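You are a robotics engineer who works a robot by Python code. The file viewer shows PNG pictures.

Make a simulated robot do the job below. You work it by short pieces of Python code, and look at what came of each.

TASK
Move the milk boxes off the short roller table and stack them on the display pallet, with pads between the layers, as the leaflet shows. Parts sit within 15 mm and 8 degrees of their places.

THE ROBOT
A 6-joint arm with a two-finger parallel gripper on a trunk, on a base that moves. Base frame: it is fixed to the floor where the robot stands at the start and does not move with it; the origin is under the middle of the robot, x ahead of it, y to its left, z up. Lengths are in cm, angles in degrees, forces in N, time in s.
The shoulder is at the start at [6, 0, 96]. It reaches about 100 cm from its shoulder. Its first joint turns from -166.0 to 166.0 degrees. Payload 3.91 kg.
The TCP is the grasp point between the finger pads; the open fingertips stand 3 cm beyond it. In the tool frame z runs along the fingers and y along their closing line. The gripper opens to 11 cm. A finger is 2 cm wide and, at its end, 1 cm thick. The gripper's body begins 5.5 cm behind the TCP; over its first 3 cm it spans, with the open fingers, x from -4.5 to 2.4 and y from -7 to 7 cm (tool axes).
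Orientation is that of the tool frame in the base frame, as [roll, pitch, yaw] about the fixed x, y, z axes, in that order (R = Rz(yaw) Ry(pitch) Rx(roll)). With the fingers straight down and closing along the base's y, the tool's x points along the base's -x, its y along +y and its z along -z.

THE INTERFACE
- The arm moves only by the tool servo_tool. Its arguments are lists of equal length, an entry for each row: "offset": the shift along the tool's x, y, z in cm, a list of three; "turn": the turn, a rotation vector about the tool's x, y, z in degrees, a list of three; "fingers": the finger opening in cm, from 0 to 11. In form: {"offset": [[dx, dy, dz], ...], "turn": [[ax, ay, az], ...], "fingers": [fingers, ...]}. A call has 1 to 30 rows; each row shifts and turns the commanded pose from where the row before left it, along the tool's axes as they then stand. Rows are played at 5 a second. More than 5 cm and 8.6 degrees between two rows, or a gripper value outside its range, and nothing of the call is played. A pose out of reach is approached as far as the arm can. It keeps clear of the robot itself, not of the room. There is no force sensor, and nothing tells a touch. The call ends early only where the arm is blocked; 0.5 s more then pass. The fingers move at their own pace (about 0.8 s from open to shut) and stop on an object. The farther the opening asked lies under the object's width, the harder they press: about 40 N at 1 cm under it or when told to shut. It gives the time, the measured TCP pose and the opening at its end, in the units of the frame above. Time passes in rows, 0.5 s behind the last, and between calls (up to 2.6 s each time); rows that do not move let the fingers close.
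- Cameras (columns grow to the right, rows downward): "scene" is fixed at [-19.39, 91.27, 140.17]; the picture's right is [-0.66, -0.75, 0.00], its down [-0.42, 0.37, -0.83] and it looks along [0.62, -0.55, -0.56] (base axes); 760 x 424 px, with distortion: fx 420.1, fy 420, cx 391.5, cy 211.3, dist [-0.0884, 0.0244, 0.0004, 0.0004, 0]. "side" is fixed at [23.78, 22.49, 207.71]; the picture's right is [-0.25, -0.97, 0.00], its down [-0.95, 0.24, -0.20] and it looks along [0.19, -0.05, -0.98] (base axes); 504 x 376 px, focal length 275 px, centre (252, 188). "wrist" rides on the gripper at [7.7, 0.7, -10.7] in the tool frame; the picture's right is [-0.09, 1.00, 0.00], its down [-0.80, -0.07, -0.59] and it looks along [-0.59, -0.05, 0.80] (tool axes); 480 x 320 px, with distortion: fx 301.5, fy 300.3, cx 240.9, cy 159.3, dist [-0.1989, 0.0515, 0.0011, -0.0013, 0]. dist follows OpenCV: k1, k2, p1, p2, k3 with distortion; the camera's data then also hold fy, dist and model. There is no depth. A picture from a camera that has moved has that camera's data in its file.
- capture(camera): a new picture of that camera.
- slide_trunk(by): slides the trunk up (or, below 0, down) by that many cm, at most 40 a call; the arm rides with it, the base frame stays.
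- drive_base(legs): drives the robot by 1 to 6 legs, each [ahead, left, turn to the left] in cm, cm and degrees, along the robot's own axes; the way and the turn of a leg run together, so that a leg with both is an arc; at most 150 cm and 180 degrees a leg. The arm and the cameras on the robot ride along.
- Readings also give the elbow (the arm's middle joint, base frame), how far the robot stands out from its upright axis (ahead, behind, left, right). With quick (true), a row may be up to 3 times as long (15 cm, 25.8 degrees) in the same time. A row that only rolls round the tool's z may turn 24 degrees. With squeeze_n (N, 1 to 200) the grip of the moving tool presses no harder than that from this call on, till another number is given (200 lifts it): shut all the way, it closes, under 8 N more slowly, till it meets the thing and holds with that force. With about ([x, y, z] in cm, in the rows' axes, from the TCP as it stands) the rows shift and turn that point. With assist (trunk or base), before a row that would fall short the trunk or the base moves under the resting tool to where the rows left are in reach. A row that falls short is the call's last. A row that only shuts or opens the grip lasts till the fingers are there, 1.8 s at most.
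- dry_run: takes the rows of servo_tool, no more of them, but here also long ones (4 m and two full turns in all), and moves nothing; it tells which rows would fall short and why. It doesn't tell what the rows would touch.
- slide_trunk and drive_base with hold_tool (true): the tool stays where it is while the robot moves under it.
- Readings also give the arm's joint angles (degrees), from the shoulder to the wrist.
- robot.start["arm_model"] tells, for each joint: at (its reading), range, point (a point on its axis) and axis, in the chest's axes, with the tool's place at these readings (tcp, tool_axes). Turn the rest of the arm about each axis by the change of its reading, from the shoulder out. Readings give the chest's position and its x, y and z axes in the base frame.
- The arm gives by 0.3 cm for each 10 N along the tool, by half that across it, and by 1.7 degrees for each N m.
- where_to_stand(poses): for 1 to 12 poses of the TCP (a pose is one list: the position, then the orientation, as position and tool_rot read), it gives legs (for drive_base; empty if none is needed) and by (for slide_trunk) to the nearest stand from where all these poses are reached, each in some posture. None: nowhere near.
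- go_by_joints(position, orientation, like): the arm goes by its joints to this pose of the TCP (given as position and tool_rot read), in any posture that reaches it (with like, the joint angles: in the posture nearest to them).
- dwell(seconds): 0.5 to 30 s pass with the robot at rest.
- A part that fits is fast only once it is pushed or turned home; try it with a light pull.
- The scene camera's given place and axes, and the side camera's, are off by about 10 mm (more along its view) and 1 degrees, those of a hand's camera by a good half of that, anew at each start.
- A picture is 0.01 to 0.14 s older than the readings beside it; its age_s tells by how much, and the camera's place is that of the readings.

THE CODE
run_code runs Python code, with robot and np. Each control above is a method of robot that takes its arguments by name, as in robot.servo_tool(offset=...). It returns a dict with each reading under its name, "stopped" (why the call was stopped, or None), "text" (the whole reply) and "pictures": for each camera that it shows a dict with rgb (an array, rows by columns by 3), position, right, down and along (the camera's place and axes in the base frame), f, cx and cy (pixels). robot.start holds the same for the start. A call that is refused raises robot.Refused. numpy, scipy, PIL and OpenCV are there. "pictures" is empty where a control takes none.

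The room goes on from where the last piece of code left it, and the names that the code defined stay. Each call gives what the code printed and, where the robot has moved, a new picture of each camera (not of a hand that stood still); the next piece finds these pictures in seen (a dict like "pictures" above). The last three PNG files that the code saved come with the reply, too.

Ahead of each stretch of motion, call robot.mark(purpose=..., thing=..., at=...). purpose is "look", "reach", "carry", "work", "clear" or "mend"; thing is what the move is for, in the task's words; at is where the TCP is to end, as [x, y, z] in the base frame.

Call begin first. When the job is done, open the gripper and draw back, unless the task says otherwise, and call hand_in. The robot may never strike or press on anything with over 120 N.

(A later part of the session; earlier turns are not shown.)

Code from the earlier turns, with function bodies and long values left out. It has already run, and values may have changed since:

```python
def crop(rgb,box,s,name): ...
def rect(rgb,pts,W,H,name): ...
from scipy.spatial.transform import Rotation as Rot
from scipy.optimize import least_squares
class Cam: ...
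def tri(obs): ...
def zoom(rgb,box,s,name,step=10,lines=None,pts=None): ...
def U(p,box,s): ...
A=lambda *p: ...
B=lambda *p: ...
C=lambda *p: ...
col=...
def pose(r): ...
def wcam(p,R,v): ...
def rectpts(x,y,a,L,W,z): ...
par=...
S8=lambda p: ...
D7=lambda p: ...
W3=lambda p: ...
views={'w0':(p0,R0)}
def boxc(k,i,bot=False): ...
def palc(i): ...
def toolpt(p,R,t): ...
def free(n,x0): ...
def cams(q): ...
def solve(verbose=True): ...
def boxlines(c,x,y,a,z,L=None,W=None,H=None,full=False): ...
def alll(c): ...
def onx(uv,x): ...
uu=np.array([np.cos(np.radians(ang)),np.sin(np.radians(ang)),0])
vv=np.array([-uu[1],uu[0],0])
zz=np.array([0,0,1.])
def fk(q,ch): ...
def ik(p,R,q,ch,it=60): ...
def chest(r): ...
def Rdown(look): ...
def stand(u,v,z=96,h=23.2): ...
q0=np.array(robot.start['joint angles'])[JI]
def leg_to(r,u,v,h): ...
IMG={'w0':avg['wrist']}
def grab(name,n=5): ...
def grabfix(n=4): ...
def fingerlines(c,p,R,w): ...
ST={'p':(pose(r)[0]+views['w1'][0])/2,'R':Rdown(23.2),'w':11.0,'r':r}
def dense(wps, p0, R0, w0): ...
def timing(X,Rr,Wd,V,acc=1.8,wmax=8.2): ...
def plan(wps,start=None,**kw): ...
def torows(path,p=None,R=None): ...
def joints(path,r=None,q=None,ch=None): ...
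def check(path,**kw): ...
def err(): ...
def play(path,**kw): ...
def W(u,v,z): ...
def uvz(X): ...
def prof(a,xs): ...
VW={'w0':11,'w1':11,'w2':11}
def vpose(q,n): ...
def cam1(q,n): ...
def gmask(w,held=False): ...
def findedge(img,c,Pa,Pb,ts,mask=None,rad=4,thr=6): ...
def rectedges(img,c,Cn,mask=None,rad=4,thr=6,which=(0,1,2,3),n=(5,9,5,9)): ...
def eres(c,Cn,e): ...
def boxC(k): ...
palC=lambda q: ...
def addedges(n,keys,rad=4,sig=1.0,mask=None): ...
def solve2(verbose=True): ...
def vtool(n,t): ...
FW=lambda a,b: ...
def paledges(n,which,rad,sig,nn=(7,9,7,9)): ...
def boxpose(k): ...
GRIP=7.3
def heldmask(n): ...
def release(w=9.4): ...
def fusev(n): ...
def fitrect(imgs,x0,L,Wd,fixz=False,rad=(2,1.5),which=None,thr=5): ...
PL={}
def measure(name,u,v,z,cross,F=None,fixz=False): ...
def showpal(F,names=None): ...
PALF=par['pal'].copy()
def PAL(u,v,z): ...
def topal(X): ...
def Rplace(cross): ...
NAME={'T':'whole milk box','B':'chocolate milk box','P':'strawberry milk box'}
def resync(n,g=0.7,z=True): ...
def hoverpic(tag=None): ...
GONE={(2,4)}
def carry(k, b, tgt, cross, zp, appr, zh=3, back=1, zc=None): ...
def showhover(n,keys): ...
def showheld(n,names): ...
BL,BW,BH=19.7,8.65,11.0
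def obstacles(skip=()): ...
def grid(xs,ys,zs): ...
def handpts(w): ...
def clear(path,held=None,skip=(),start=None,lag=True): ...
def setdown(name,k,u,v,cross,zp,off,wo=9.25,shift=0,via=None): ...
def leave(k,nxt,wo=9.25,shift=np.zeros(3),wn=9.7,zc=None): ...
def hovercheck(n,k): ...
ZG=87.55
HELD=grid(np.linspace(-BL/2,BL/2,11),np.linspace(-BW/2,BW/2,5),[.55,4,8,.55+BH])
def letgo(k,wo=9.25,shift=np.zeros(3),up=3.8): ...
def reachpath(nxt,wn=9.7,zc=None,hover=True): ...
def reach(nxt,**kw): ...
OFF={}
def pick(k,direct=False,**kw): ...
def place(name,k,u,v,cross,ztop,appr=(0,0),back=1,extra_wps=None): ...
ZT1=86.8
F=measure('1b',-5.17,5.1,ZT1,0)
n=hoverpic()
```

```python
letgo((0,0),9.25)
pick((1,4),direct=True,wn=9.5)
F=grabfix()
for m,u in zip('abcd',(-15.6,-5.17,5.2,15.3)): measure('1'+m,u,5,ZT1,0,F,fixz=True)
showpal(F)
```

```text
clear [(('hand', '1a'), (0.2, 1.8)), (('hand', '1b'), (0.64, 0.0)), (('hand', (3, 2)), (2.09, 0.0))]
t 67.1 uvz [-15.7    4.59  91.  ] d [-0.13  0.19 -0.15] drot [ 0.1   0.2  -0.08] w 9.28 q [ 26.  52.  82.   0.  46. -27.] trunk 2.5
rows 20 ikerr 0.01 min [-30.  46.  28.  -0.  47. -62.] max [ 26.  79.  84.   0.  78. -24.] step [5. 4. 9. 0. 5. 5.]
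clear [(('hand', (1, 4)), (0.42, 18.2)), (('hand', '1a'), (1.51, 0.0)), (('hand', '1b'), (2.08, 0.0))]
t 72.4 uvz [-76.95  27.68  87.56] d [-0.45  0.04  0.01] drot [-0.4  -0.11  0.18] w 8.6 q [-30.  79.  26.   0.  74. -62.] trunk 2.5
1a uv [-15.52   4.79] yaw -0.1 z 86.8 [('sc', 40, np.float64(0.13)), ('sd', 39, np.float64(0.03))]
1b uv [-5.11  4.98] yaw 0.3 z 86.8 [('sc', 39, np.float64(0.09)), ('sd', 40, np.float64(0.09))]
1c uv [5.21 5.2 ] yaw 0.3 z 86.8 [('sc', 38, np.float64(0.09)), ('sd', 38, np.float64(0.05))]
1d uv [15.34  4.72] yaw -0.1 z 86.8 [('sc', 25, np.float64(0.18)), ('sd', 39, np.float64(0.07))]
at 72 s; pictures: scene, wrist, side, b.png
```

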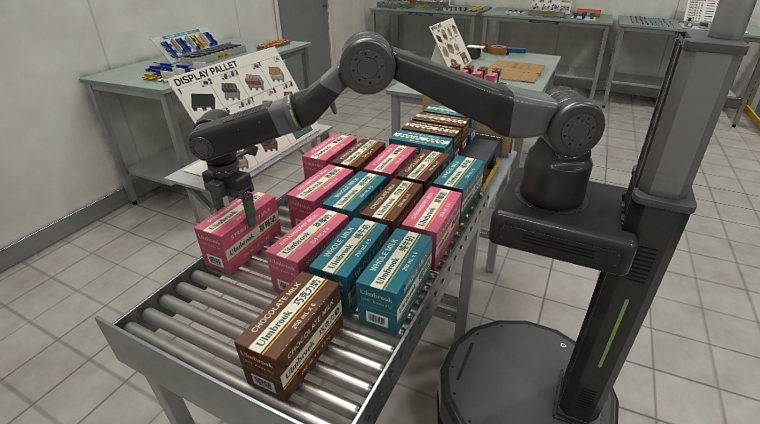

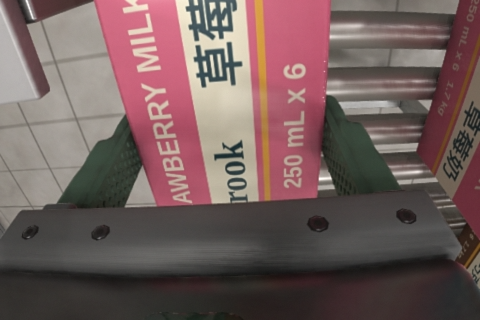

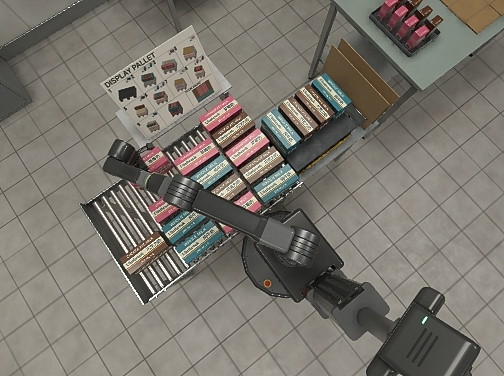

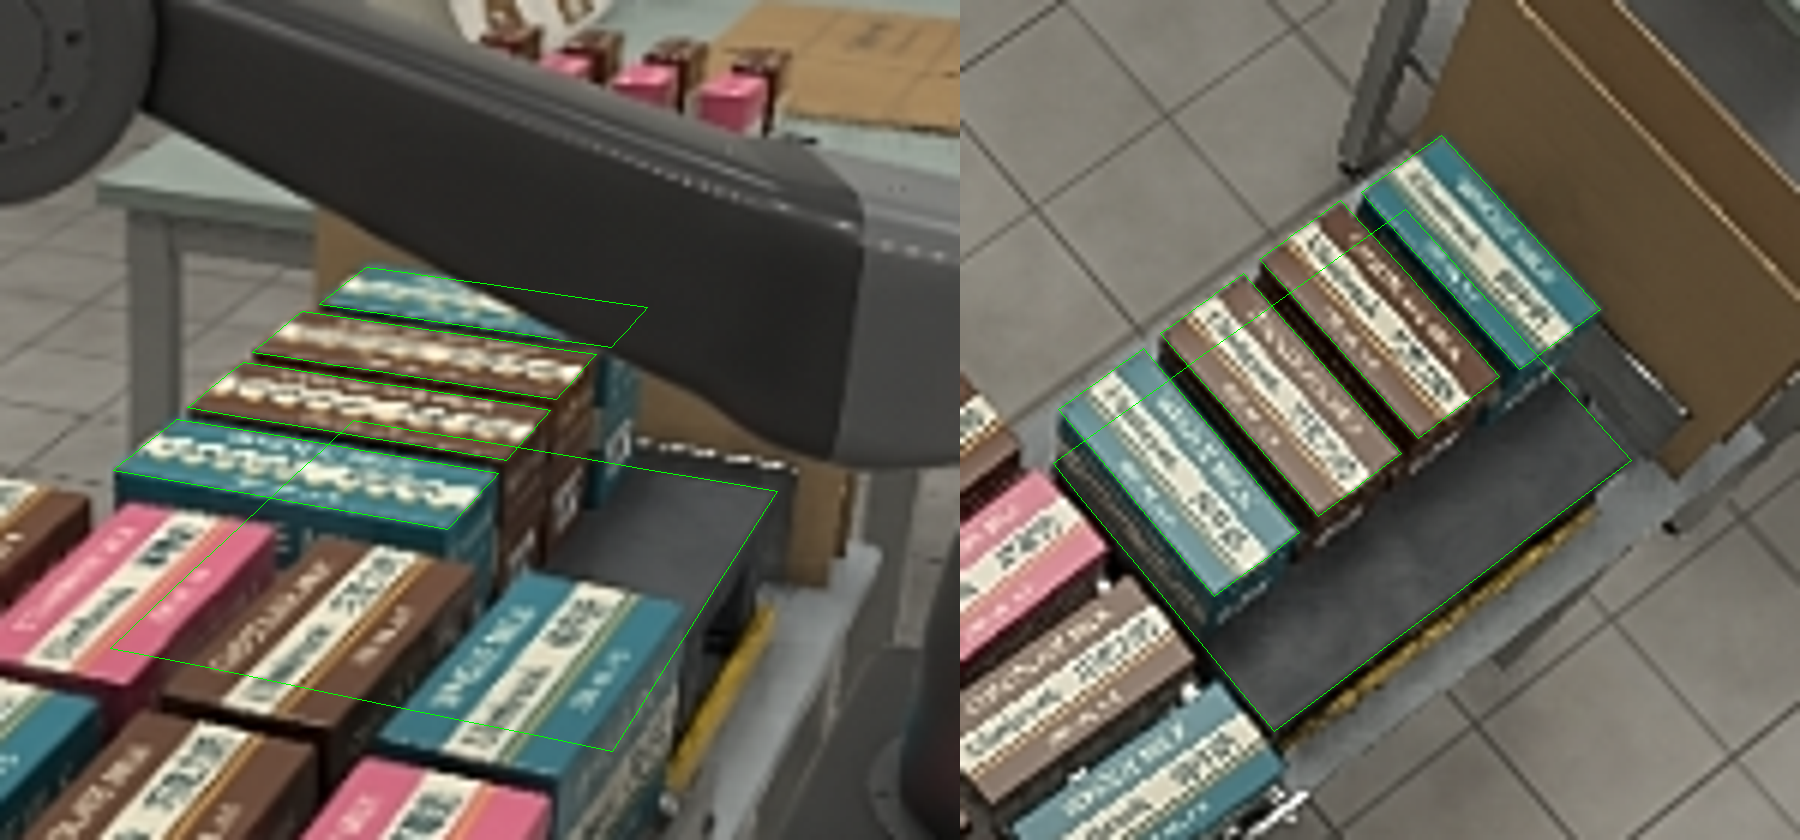

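```python
def y6(img):
    g=img[40:110,286:304].astype(float).min(2); bg=np.median(g[:10]); hi=np.percentile(g,97)
    prof=np.sort(g,axis=1)[:,-4:].mean(1); th=(np.median(prof[:10])+hi)/2
    i=np.argmax(prof>th); return 40+i-1+(th-prof[i-1])/(prof[i]-prof[i-1])
print([(n,round(y6(IMG[n]),1)) for n in views if n in IMG and VW.get(n,11)<8.8])
n=hoverpic(); print(y6(IMG[n]))
def inhand(k):
    img=np.mean([robot.capture(camera='wrist')['pictures']['wrist']['rgb'] for i in range(3)],axis=0); y=y6(img); o=-(y-78.3)/23.5
    print('in hand: y6 %.1f off %.2f (reading %.2f)'%(y,o,OFF[k]))
    if abs(o-OFF[k])<0.5: OFF[k]=0.75*o+0.25*OFF[k]
inhand((1,4))
place('1f',(1,4),10.15,-10.55,1,ZT1,appr=(0,-0.9),back=1.5)
n=hoverpic(); showheld(n,['1c','1d','1b'])
```

```text
[('w4', np.float64(83.1)), ('w6', np.float64(70.3)), ('w8', np.float64(76.3)), ('w9', np.float64(72.0))]
63.255
in hand: y6 63.3 off 0.64 (reading 0.36)
rows 30 ikerr 0.01 min [ -30.   36.   27.    0.   53. -147.] max [ 57.  77.  89.   0.  83. -62.] step [ 6.  7. 10.  0.  5.  6.]
clear [(('hand', '1c'), (0.32, 30.0)), (('hand', '1d'), (0.44, 29.6)), (('held', '1d'), (1.09, 29.6)), (('held', '1b'), (1.45, 29.6)), (('held', '1c'), (1.56, 30.0)), (('held', (2, 3)), (1.96, 4.0))]
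t 78.6 uvz [  9.67 -10.57  87.25] d [0.06 0.21 0.1 ] drot [-0.2  -0.    0.12] w 8.6 q [  55.   64.   63.   -0.   53. -146.] trunk 2.5
1f set at [ 10.21 -10.34]
at 79 s; pictures: scene, wrist, side, a.png
```

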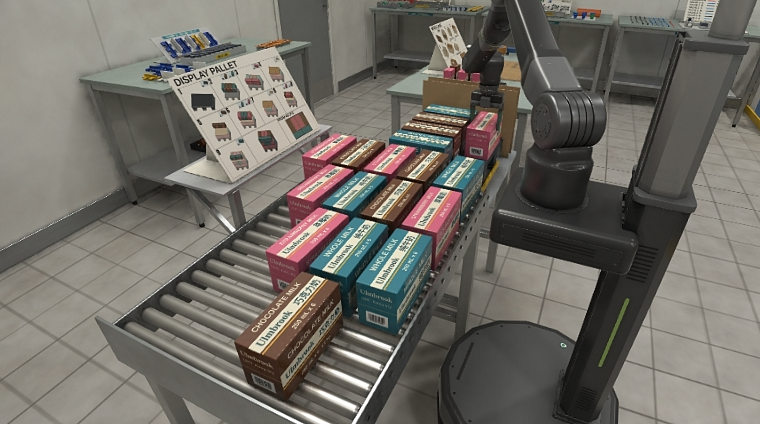

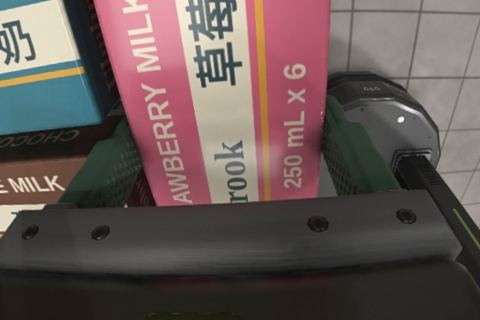

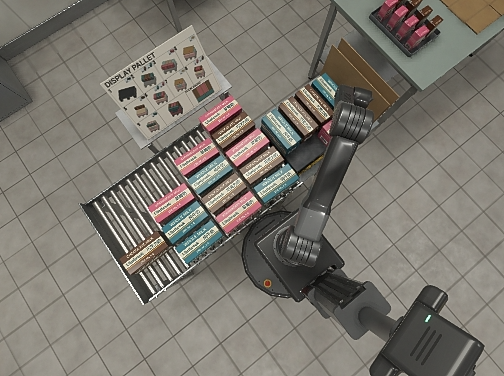

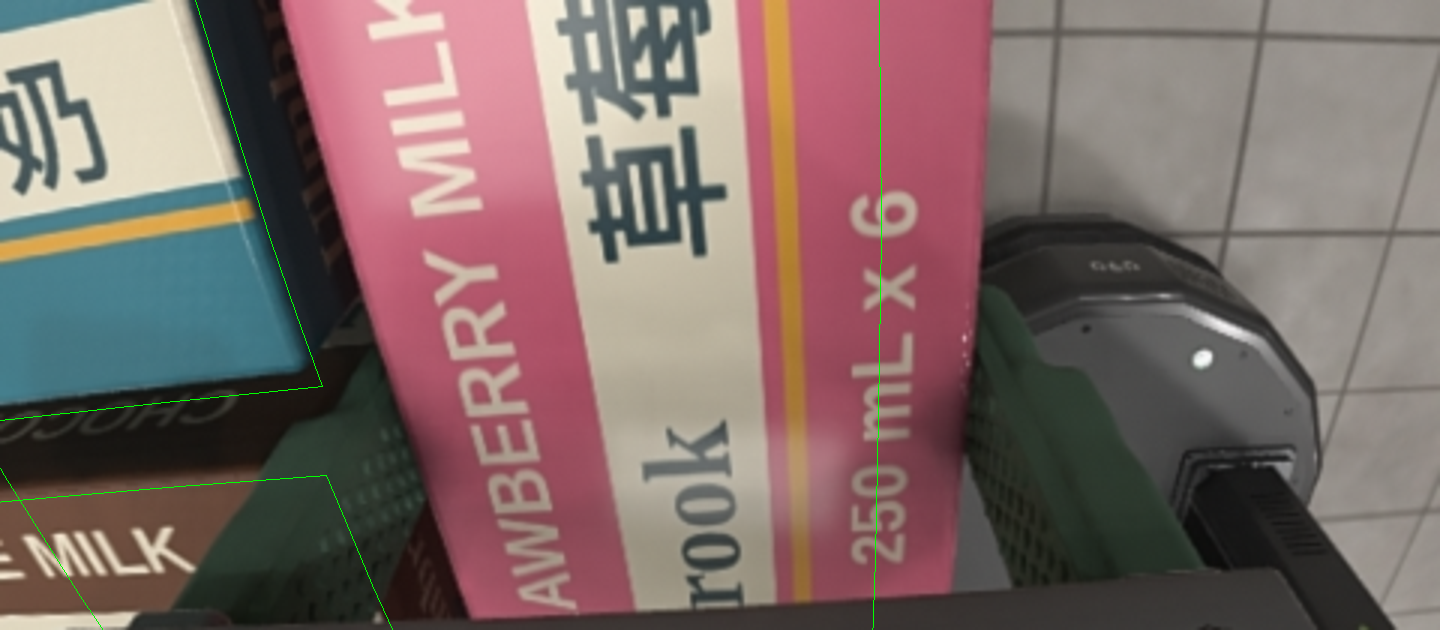

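```python
PL['1f'][:2]=PAL(10.15,-10.55,0)[:2]
letgo((1,4),9.1)
pick((1,2),direct=True,wn=9.8); inhand((1,2))
F=grabfix()
for m,u in zip('abcd',(-15.5,-5.1,5.2,15.3)): measure('1'+m,u,5,ZT1,0,F,fixz=True)
measure('1f',10.15,-10.55,ZT1,1,F,fixz=True)
showpal(F)
```

```text
clear [(('hand', '1f'), (0.22, 0.0)), (('hand', '1c'), (0.37, 0.0)), (('hand', '1d'), (0.43, 1.8))]
t 80.4 uvz [  9.63 -10.64  90.95] d [ 0.02  0.13 -0.2 ] drot [-0.2  -0.    0.12] w 9.11 q [  55.   60.   63.   -0.   56. -146.] trunk 2.5
rows 24 ikerr 0.01 min [ -40.   35.   65.   -0.   39. -146.] max [ 55.  59. 106.   0.  56. -48.] step [7. 4. 7. 0. 3. 7.]
clear [(('hand', (1, 1)), (0.38, 22.4)), (('hand', (1, 2)), (0.57, 22.4)), (('hand', '1f'), (1.51, 0.0)), (('hand', '1c'), (1.53, 0.0)), (('hand', '1d'), (1.6, 0.0))]
t 86.1 uvz [-76.7    6.2   87.31] d [-0.34 -0.14 -0.24] drot [-0.1  -0.1  -0.06] w 8.57 q [-40.  58.  77.  -0.  45. -48.] trunk 2.5
in hand: y6 67.5 off 0.46 (reading 0.27)
1a uv [-15.52   4.8 ] yaw -0.1 z 86.8 [('sc', 40, np.float64(0.11)), ('sd', 39, np.float64(0.03))]
1b uv [-5.11  4.97] yaw 0.3 z 86.8 [('sc', 39, np.float64(0.09)), ('sd', 40, np.float64(0.09))]
1c uv [5.21 5.21] yaw 0.3 z 86.8 [('sc', 37, np.float64(0.08)), ('sd', 39, np.float64(0.05))]
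1d uv [15.35  4.72] yaw 0.0 z 86.8 [('sc', 37, np.float64(0.1)), ('sd', 39, np.float64(0.09))]
1f uv [  9.99 -10.42] yaw -0.1 z 86.8 [('sc', 40, np.float64(0.12)), ('sd', 39, np.float64(0.02))]
at 86 s; pictures: scene, wrist, side, b.png
```

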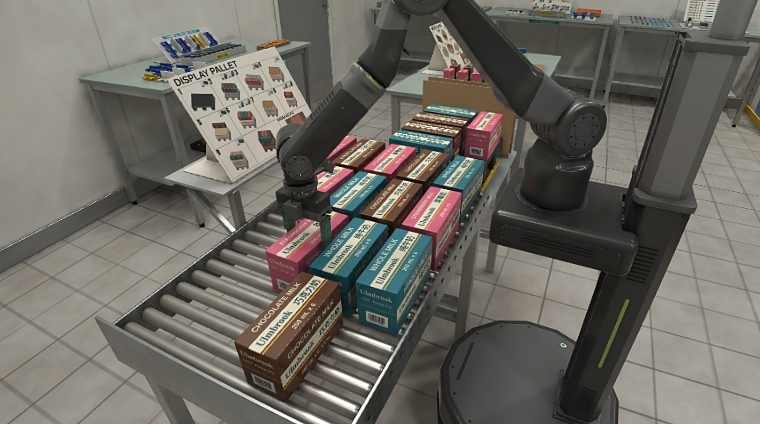

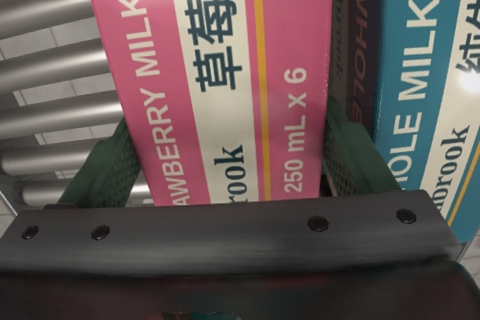

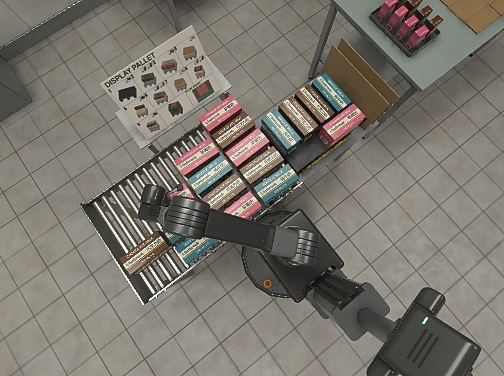

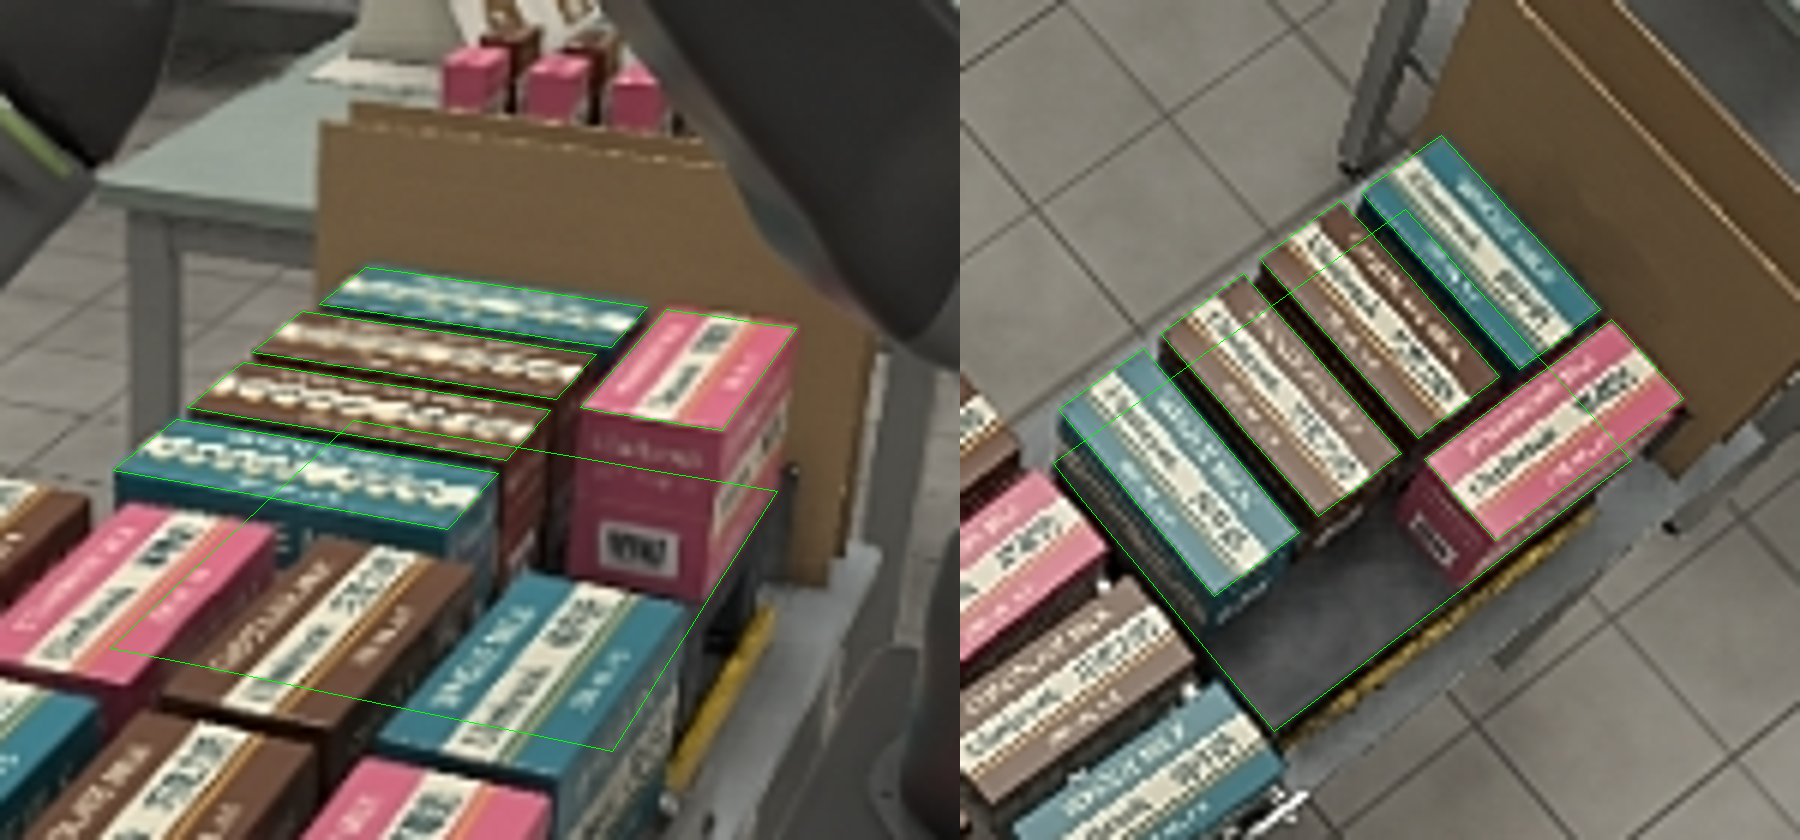

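```python
place('1e',(1,2),-10.2,-10.72,1,ZT1,appr=(-1.0,-0.9),back=0)
n=hoverpic(); showheld(n,['1a','1b','1f'])
```

```text
rows 25 ikerr 0.01 min [ -40.   24.   76.    0.   32. -133.] max [ 42.  56. 109.   0.  60. -49.] step [7. 5. 6. 0. 5. 7.]
clear [(('hand', '1a'), (0.29, 25.0)), (('hand', '1b'), (0.38, 25.0)), (('hand', (1, 1)), (0.71, 0.0)), (('held', '1f'), (0.89, 24.6)), (('held', (2, 2)), (1.19, 4.0)), (('held', '1a'), (1.34, 25.0)), (('held', (1, 1)), (1.36, 3.8)), (('held', '1b'), (1.5, 25.0)), (('held', (3, 0)), (1.78, 19.6)), (('held', (3, 1)), (1.96, 19.6)), (('held', (2, 1)), (2.31, 4.0)), (('held', '1c'), (2.43, 25.0))]
t 91.6 uvz [-10.71 -11.03  87.19] d [-0.12  0.06  0.04] drot [ 0.1  -0.1   0.22] w 8.57 q [  41.   51.   98.    0.   32. -132.] trunk 2.5
1e set at [-10.32 -10.66]
at 92 s; pictures: scene, wrist, side, a.png
```

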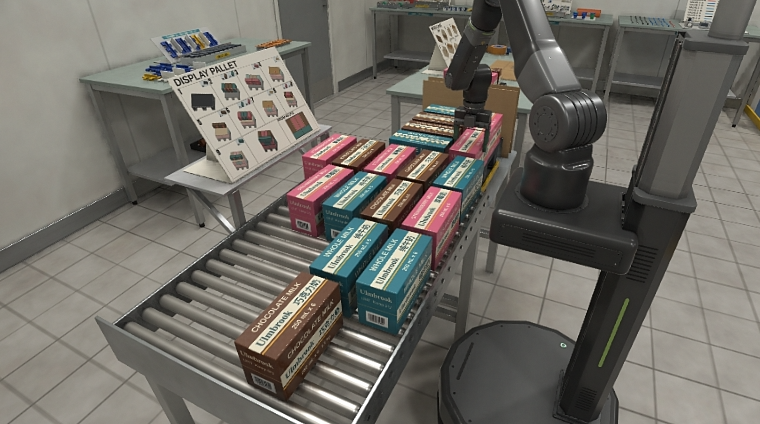

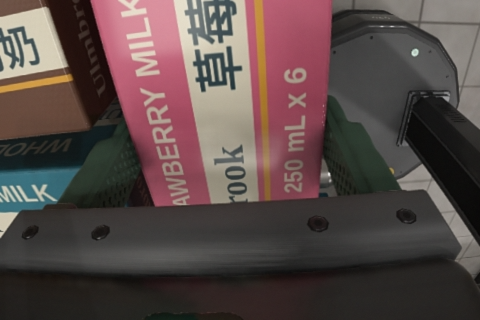

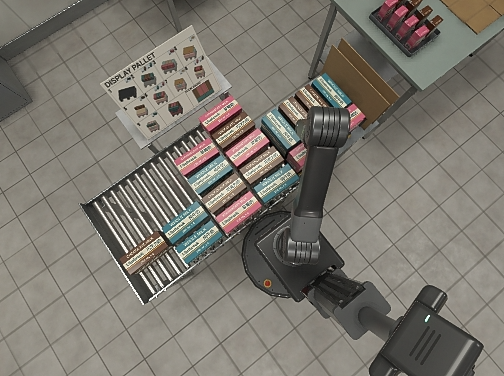

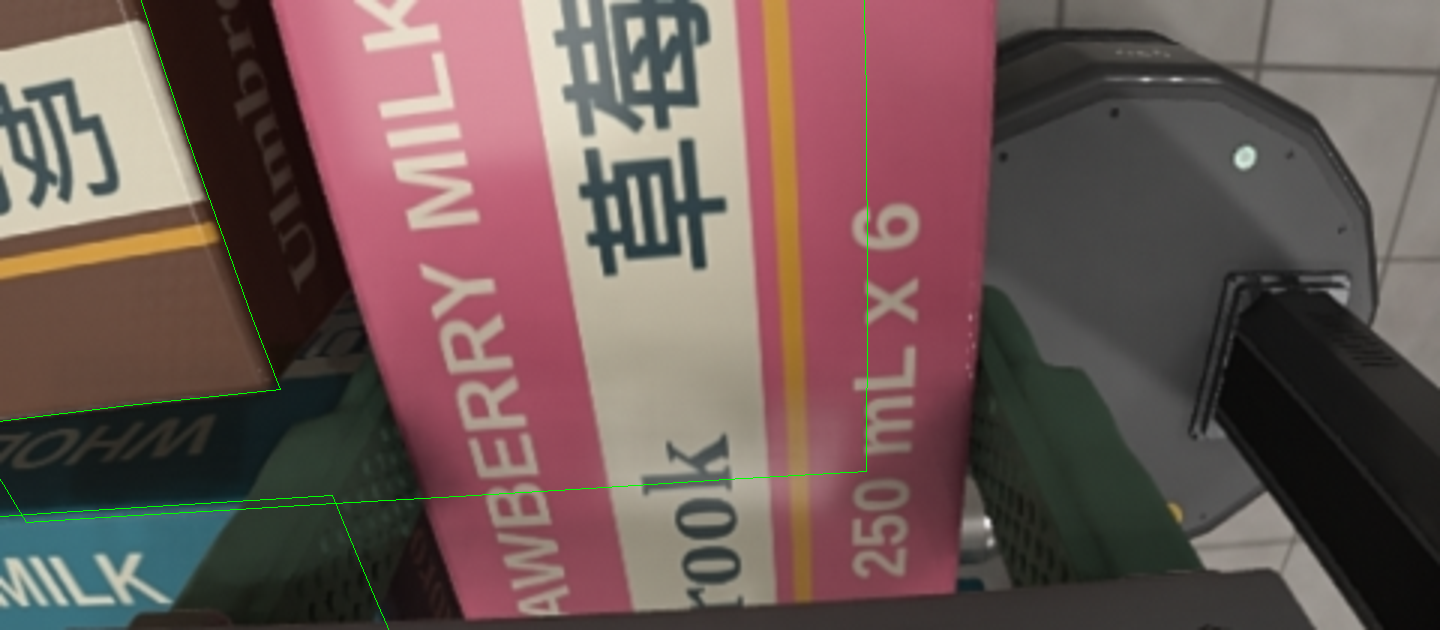

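```python
letgo((1,2),9.15,up=14)
F=grabfix()
# pad as a vertical rectangle: top centre (u,v,z), yaw, lean, length, height
def padC(x):
    u,v,z,a,l,L,H=x; e=uu*np.sin(np.radians(-a))+vv*np.cos(np.radians(a)); n=np.cross(e,zz); dn=-zz*np.cos(np.radians(l))-n*np.sin(np.radians(l)); c=W(u,v,z)
    return np.array([c+e*L/2,c-e*L/2,c-e*L/2+dn*H,c+e*L/2+dn*H])
csd,csc,cw0=cam1(par,'sd'),cam1(par,'sc'),cam1(par,'w0')
oA=[(csd,0,D7((611,140))),(csd,1,D7((1017,557))),(csd,2,D7((835,735))),(csd,3,D7((515,383))),(csc,0,S8((147,402))),(csc,2,S8((823,1022))),(cw0,2,W3((168,418)))]
oB=[(csd,0,D7((679,92))),(csd,1,D7((1083,505))),(csc,0,S8((188,377))),(csc,1,S8((922,463))),(csc,2,S8((848,982))),(cw0,2,W3((122,453)))]
def f(y):
    A_=padC(np.r_[y[:5],y[10:]]);B_=padC(np.r_[y[5:10],y[10:]])
    return np.concatenate([c.proj(A_[i])[0]-uv for c,i,uv in oA]+[c.proj(B_[i])[0]-uv for c,i,uv in oB]+[[(y[2]-y[7])*10]])
s=least_squares(f,[27,1.4,94,0,0,33,1.4,94,0,0,39,28]); print(s.x.round(2),s.fun.round(1))
PADA=np.r_[s.x[:5],s.x[10:]]; PADB=np.r_[s.x[5:10],s.x[10:]]
def frame(x,y,z): return np.array([x,y,z]).T
Rrack=frame(-vv,-uu,-zz); print(np.abs(Rrack-Rdown(23.2)).max())
Rl1=frame(-uu,zz,vv); Rl2=frame(uu,-zz,vv); print(np.linalg.det(Rl1),np.linalg.det(Rl2))
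ch=stand(-27,-52,110); qa,e=ik(W(26.8,1.3,94.7),Rrack,q0,ch); print(qa.round(0),e)
for Rl in (Rl1,Rl2):
    path=plan([dict(p=W(26.5,1,107)),dict(p=W(22,-5,120),R=Rrack@Rot.from_rotvec(Rot.from_matrix(Rrack.T@Rl).as_rotvec()*.15).as_matrix(),b=6),dict(p=W(2,-15,104),R=Rl,b=6),dict(p=W(0,-17.5,87.2))],start=(W(26.8,1.3,94.7),Rrack,0))
    Q,e=joints(path,q=qa,ch=ch); print(e); print(Q[::2].round(0)); _,_,_,pt=fk(Q[-1],ch); print(uvz(pt).round(0))
zoom(F['side'],(300,25,410,140),9,'a.png',step=0,lines=[csd.proj(padC(x)[[0,1,2,3,0]]) for x in(PADA,PADB)])
```

```text
clear [(('hand', '1a'), (0.09, 1.6)), (('hand', '1e'), (0.19, 0.0)), (('hand', '1b'), (0.34, 0.0))]
t 93.8 uvz [-10.64 -11.1  101.29] d [-0.06 -0.02 -0.06] drot [0.   0.   0.22] w 9.2 q [  42.   34.   95.    0.   51. -132.] trunk 2.5
[27.11  1.31 94.12  0.89  0.88 33.04  1.42 94.12  1.12  1.21 38.7  27.84] [ 0.2 -0.2 -0.5  0.1  0.1  0.3 -0.5  0.2  0.3  0.1  0.1  0.3 -0.2  0.4 -0.1 -0.2 -0.2 -0.1  0.  -0.   0.2 -0.  -0.3  0.  -0.2 -0.2  0. ]
1.1102230246251565e-16
0.9999999999999999 0.9999999999999999
[ 44.  69.  38.   0.  74. -44.] 0.0025581709950856357
0.008977533547810859
[[ 44.  68.  37.   0.  75. -44.]
 [ 44.  64.  35.   0.  82. -44.]
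 [ 46.  56.  36.   5.  89. -42.]
 [ 49.  45.  44.  16.  91. -38.]
 [ 53.  41.  53.  29.  86. -35.]
 [ 57.  38.  64.  42.  79. -36.]
 [ 62.  36.  76.  56.  74. -40.]
 [ 66.  37.  87.  72.  72. -47.]
 [ 70.  39.  97.  87.  74. -56.]
 [ 73.  47. 106. 101.  81. -67.]
 [ 75.  61. 110. 105.  88. -80.]
 [ 76.  75. 105. 104.  90. -90.]
 [ 77.  80. 103. 103.  91. -93.]]
[[-27. -46.  92.]
 [-27. -46. 110.]
 [ 13. -36. 123.]
 [  8. -38. 111.]
 [  0. -38.  87.]
 [  0. -31.  87.]]
52.72856786485117
[[  44.   68.   37.    0.   75.  -44.]
 [  44.   64.   35.    0.   82.  -44.]
 [  44.   53.   42.    0.   80.  -48.]
 [  45.   38.   59.    2.   68.  -56.]
 [  45.   30.   74.    7.   48.  -69.]
 [  47.   25.   87.   23.   30.  -93.]
 [  53.   24.   95.   64.   26. -145.]
 [  63.   27.  103.   98.   40. -172.]
 [  69.   35.  109.  109.   60. -172.]
 [  73.   46.  110.  108.   79. -172.]
 [  75.   60.  110.  105.   88. -172.]
 [  76.   75.  105.  104.   90. -172.]
 [  77.   80.  103.  103.   91. -172.]]
[[-27. -46.  92.]
 [-27. -46. 110.]
 [ 13. -36. 123.]
 [  8. -38. 111.]
 [  0. -38.  87.]
 [  0. -31.  87.]]
at 94 s; pictures: scene, wrist, side, a.png
```

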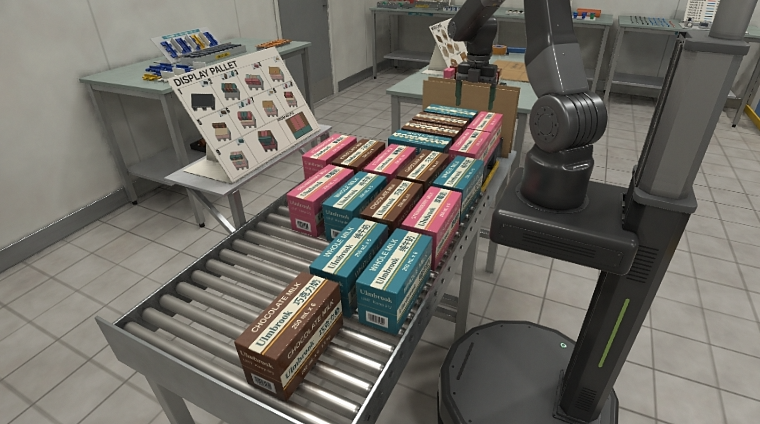

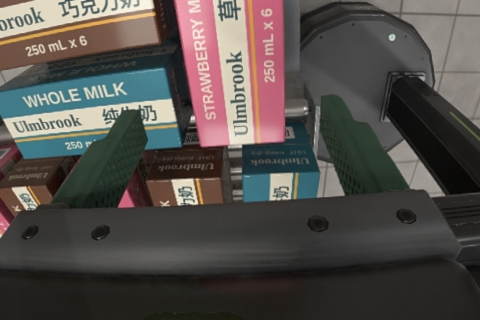

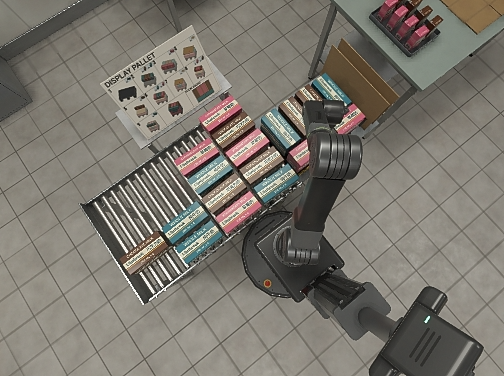

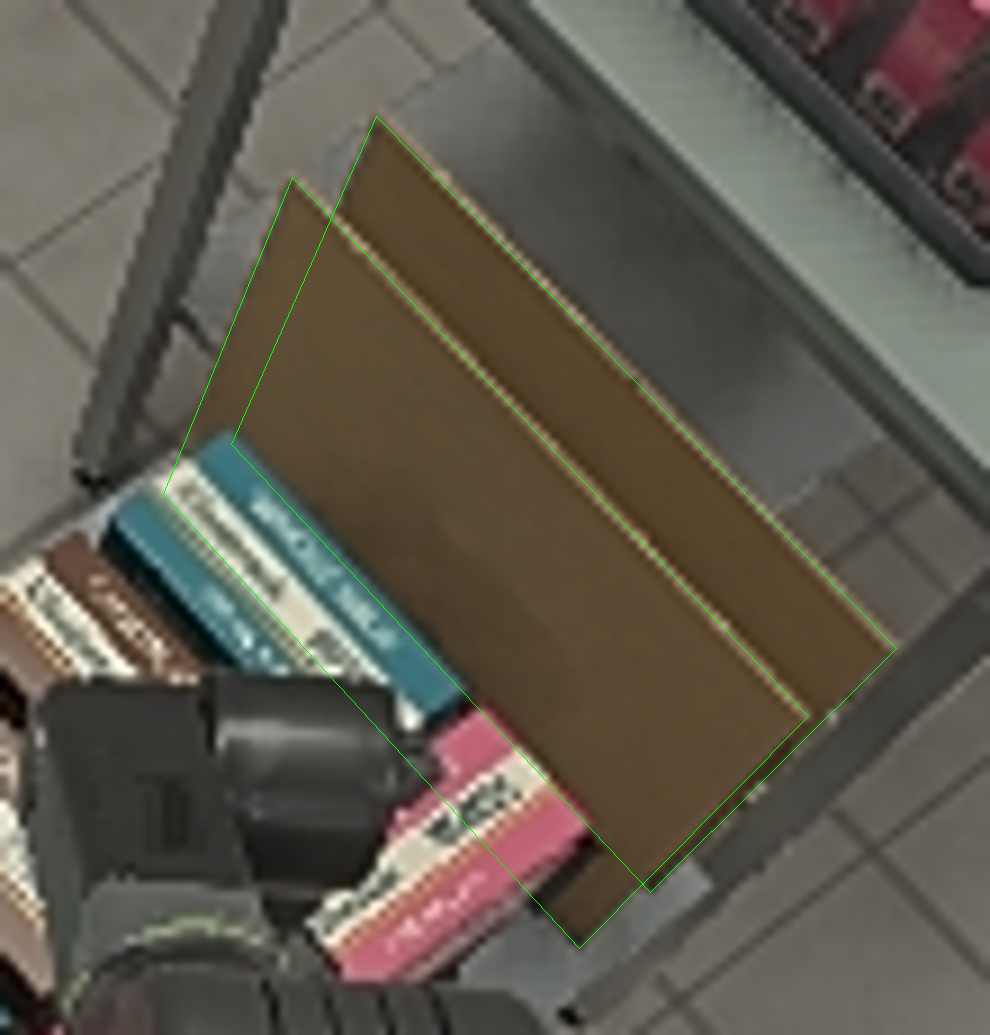

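```python
def drive(u,v,purpose,thing,at):
    r0=ST['r']; leg=leg_to(r0,u,v,23.2); print(leg)
    robot.mark(purpose=purpose,thing=thing,at=list(map(float,at)))
    r=robot.drive_base(legs=[leg]); ST['r']=r
    a,b=r0['robot x, y, heading'],r['robot x, y, heading']; Rz=Rot.from_euler('z',b[2]-a[2],degrees=True).as_matrix()
    pp=Rz@(ST['p']-[a[0],a[1],0])+[b[0],b[1],0]; RR=Rz@ST['R']
    n=hoverpic(); print(r['stopped'],'base',uvz([b[0],b[1],0]).round(2),b[2],'pred',uvz(pp).round(2),'meas',uvz(views[n][0]).round(2),'rot',np.degrees(Rot.from_matrix(views[n][1]@RR.T).as_rotvec()).round(2))
    ST['p']=(pp+views[n][0])/2; ST['R']=RR; return n
n=drive(-26.5,-52,'reach','pad',W(27.1,1.3,94.8))
c=cam1(par,n); zoom(IMG[n],(0,0,480,210),3,'a.png',step=0,lines=sum([boxlines(c,*PL[m]) for m in PL],[]))
```

```text
[-5.51, -18.97, 0.2]
None base [-26.51 -52.03   0.  ] 23.2 pred [  8.25 -16.53 101.35] meas [  8.11 -16.49 101.32] rot [0.11 0.15 0.2 ]
at 96 s; pictures: scene, wrist, side, a.png
```

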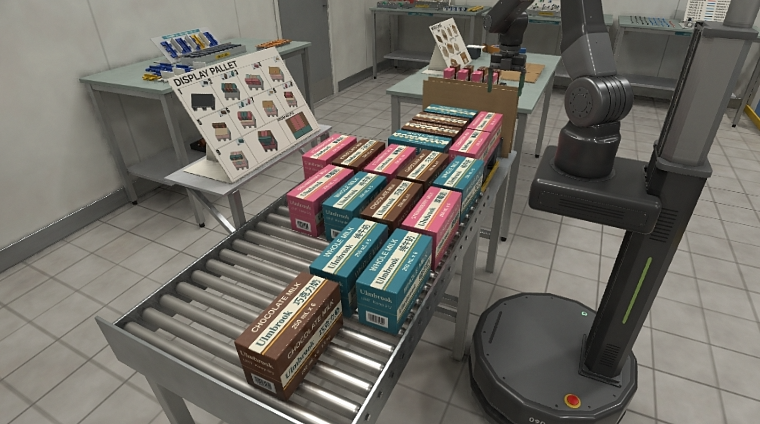

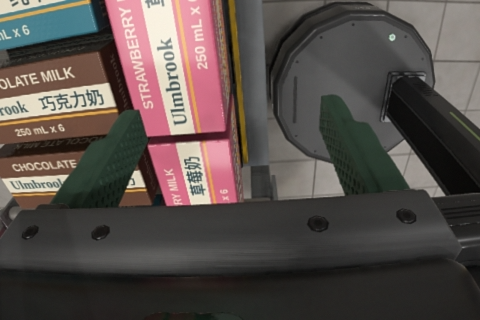

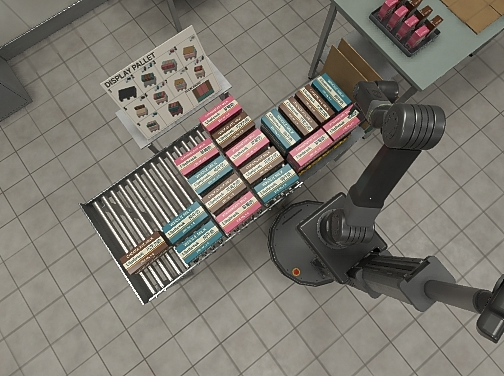

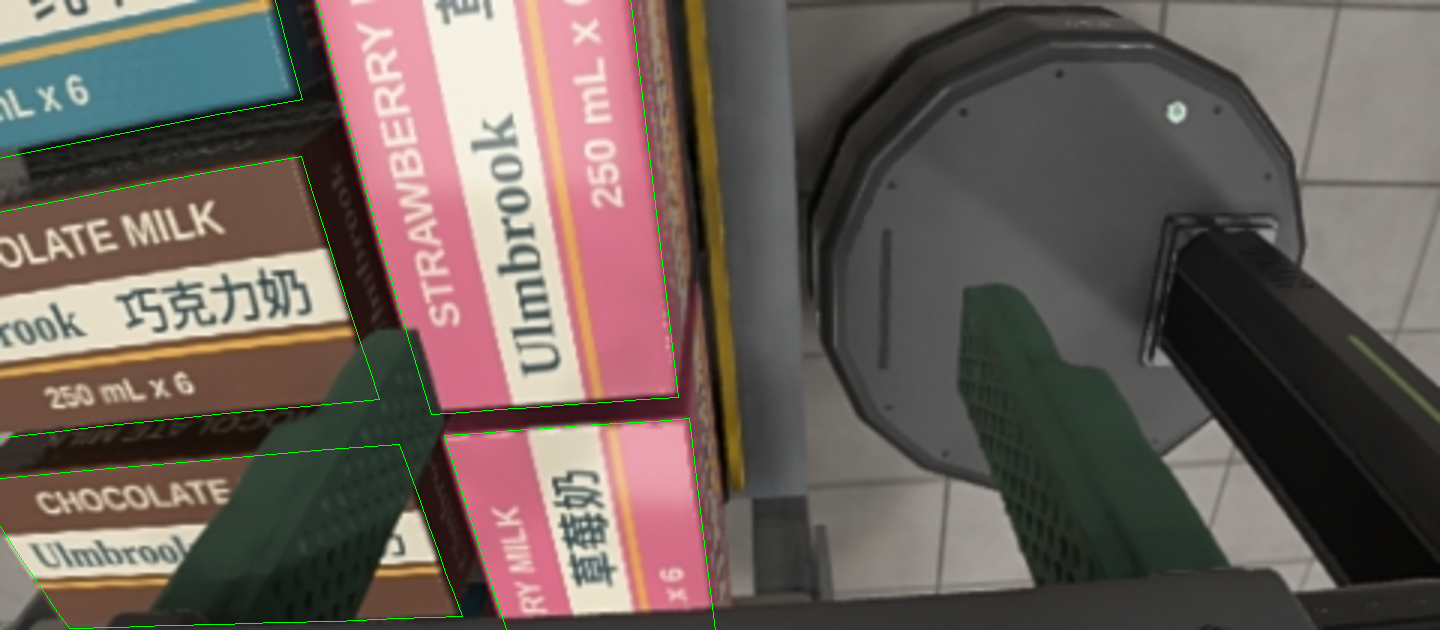

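```python
measure('1e',-10.25,-10.7,ZT1,1,fixz=True)
DP=2.3; PH=27.9; PLn=38.8
PADPTS=grid(np.linspace(-PLn/2,PLn/2,15),[-.25,.25],np.linspace(3-DP,3-DP+PH,11))
def Rpad(x): return Rot.from_euler('z',x[3],degrees=True).as_matrix()@Rrack
pu=np.array([np.cos(np.radians(PALF[2])),np.sin(np.radians(PALF[2])),0]); pv=np.cross(zz,pu)
Rlay=frame(-pu,zz,pv)
def mix(Ra,Rb,t): return Ra@Rot.from_rotvec(Rot.from_matrix(Ra.T@Rb).as_rotvec()*t).as_matrix()
g=W(PADA[0],PADA[1],PADA[2]+3-DP); Rg=Rpad(PADA)
ph=plan([dict(p=g+[0,0,7]-2*uu,R=Rg,w=3.4,b=3),dict(p=g+[0,0,4.3],v=3)]); check(ph); clear(ph)
qg,_=ik(g,Rg,joints(ph)[0][-1],chest(ST['r']))
def padwps(g,Rg,zt):
    return [dict(p=g+[0,0,10.5],v=3.5),dict(p=g+[0,0,zt+29-g[2]]-1.5*uu,b=5),dict(p=W(19,-5,zt+35),R=mix(Rg,Rlay,.27),b=6),dict(p=W(5,-15,zt+24),R=mix(Rg,Rlay,.8),b=6),dict(p=PAL(0,-18.3,zt+6),R=Rlay)]
pc=plan(padwps(g,Rg,ZT1),start=(g,Rg,0)); check(pc,q=qg); clear(pc,PADPTS,skip=('padA','rack'),start=(g,Rg,0.4))
print([ (round(float((PADPTS@R.T+p)[:,2].min()),1),round(float(uvz(PADPTS@R.T+p)[:,0].max()),1)) for p,R,w in pc])
robot.mark(purpose='reach',thing='pad',at=g.tolist())
r=play(ph); n=hoverpic(); c=cam1(par,n)
seg=lambda c,a,b:c.proj(np.linspace(a,b,12))
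zoom(IMG[n],(0,0,480,210),3,'a.png',step=0,lines=[seg(c,padC(x)[0],padC(x)[0]*.3+.7*padC(x)[1]) for x in(PADA,PADB)])
```

```text
1e uv [-10.36 -10.65] yaw 0.2 z 86.8 [('sc', 40, np.float64(0.09)), ('sd', 40, np.float64(0.08))]
rows 15 ikerr 0.01 min [  42.   35.   37.    0.   52. -131.] max [ 44.  66.  93.   0.  78. -44.] step [1. 3. 5. 0. 3. 8.]
clear [(('hand', 'padA'), (2.3, 15.0))]
rows 24 ikerr 0.01 min [ 43.  31.  29.   0.  74. -90.] max [ 79.  71. 109. 101.  95. -32.] step [ 3. 10.  7.  7.  5. 10.]
clear [(('held', '1f'), (0.71, 7.4)), (('held', '1d'), (1.79, 7.4))]
[(67.4, 27.7), (70.2, 27.7), (73.5, 27.7), (76.9, 27.6), (81.1, 27.0), (85.6, 26.0), (87.1, 25.3), (87.8, 25.5), (88.6, 25.6), (89.3, 25.6), (89.8, 25.7), (90.3, 25.8), (90.7, 25.8), (91.5, 25.6), (92.6, 25.3), (94.2, 24.9), (95.9, 24.4), (97.7, 24.0), (97.8, 22.9), (96.3, 21.9), (94.8, 21.0), (93.6, 20.2), (92.8, 19.7), (92.5, 19.5)]
t 99.1 uvz [26.9   1.49 98.86] d [-0.21  0.18 -0.26] drot [0.1  0.2  0.01] w 3.41 q [ 43.  65.  38.   0.  77. -44.] trunk 2.5
at 99 s; pictures: scene, wrist, side, a.png
```

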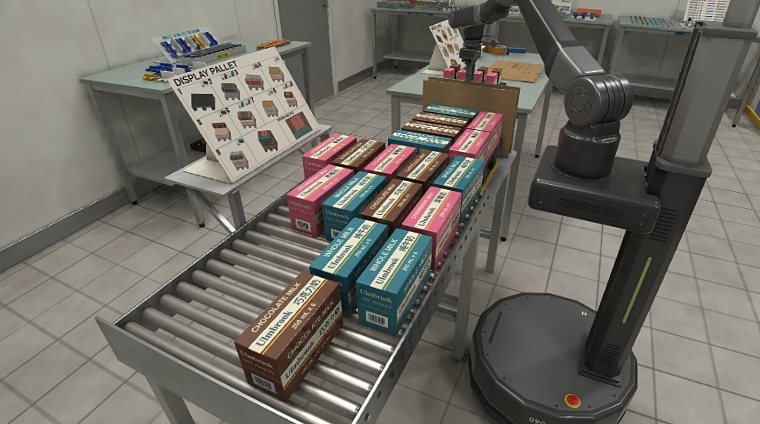

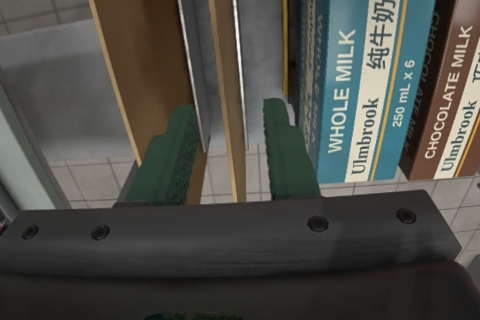

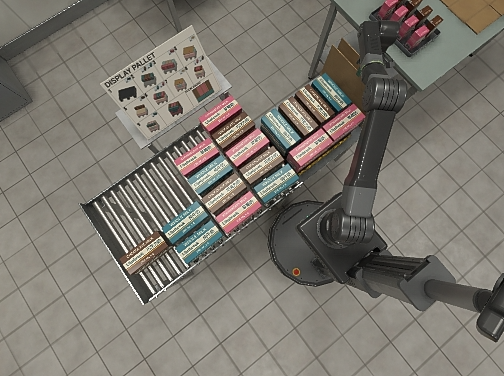

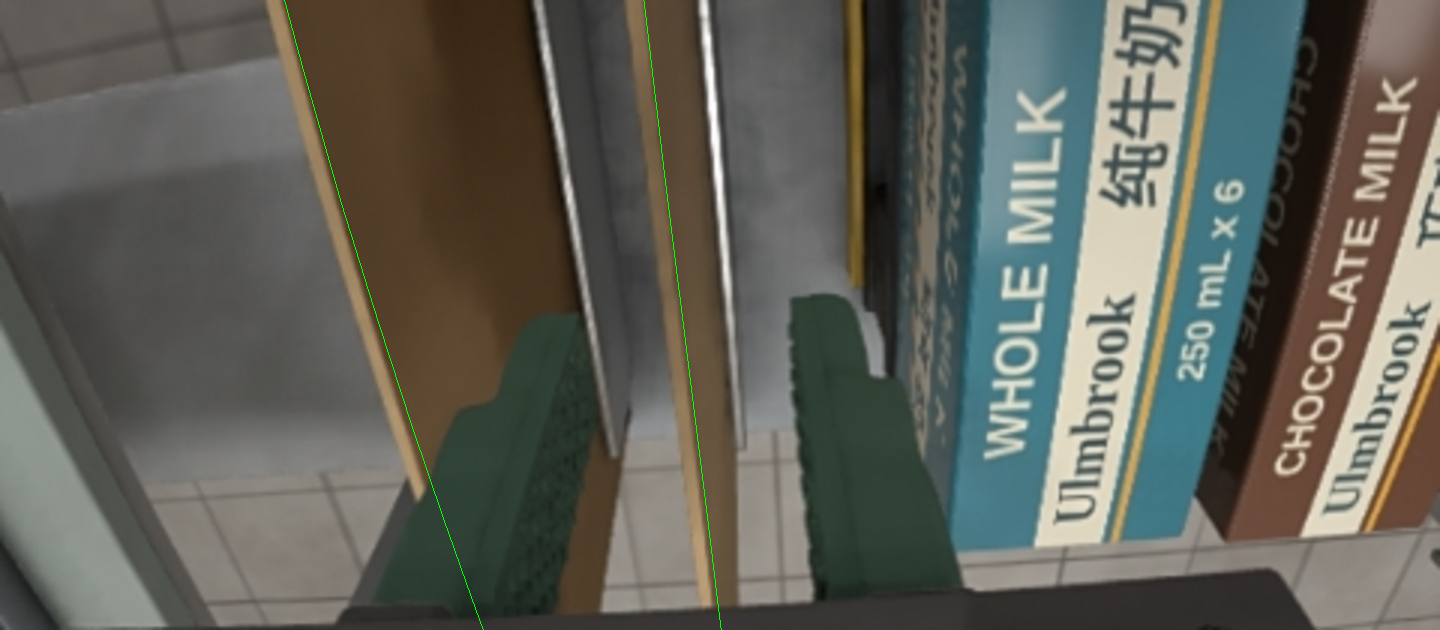

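```python
E=uvz(c.onz([W3((632,0)),W3((672,330)),W3((707,605))],PADA[2])); pf=np.polyfit(E[:,1],E[:,0],1); vp=uvz(views[n][0]); print(E.round(2),np.degrees(-pf[0]),np.polyval(pf,1.31),vp)
print('B',uvz(c.onz([W3((274,0)),W3((420,497))],PADA[2])).round(2))
du=np.polyval(pf,1.31)-vp[0]; cur=uvz(ST['p']); print('du',du)
g=W(cur[0]+du,PADA[1],PADA[2]+3-DP+0.1); Rg=Rpad([0,0,0,np.degrees(-pf[0])])
def padwps(g,Rg,zt):
    return [dict(p=g+[0,0,11],v=3.2),dict(p=g+[0,0,zt+32.5-g[2]]-1.5*uu-1*vv,b=5),dict(p=W(18,-6,zt+37),R=mix(Rg,Rlay,.27),b=6),dict(p=W(5,-15,zt+25),R=mix(Rg,Rlay,.8),b=6),dict(p=PAL(0,-18.3,zt+5),R=Rlay)]
pg=plan([dict(p=g,R=Rg,v=2.2)]); pg+=[(g,Rg,0.0)]
pc=plan(padwps(g,Rg,ZT1),start=(g,Rg,0)); ok=check(pg+pc); m=clear(pc,PADPTS,skip=('padA','rack'),start=(g,Rg,0.4))
t=robot.dry_run(**torows(pg+pc))['text'] if len(pg+pc)<=30 else 'long'; print(t)
if ok and m>2:
    r=play(pg); n=hoverpic(); zoom(IMG[n],(100,0,380,210),4,'a.png',step=0)
    print(robot.dry_run(**torows(pc))['text'])
```

```text
[[27.38 -4.32 94.12]
 [27.33  1.72 94.12]
 [27.25  9.03 94.12]] 0.5606164666252496 27.33167973116272 [26.86510803  1.37241682 98.84988694]
B [[33.35 -5.11 94.12]
 [33.33  5.35 94.12]]
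du 0.4665716994878011
rows 30 ikerr 0.01 min [ 44.  29.  26.   0.  74. -91.] max [ 79.  72. 109. 101.  99. -31.] step [ 3. 10.  7.  8.  5. 10.]
clear []
every row is in reach
t 101.0 uvz [27.41  1.58 94.7 ] d [-0.17  0.27 -0.22] drot [-0.    0.2   0.34] w 0.19 q [ 44.  69.  38.   0.  74. -44.] trunk 2.5
every row is in reach
at 101 s; pictures: scene, wrist, side, a.png
```

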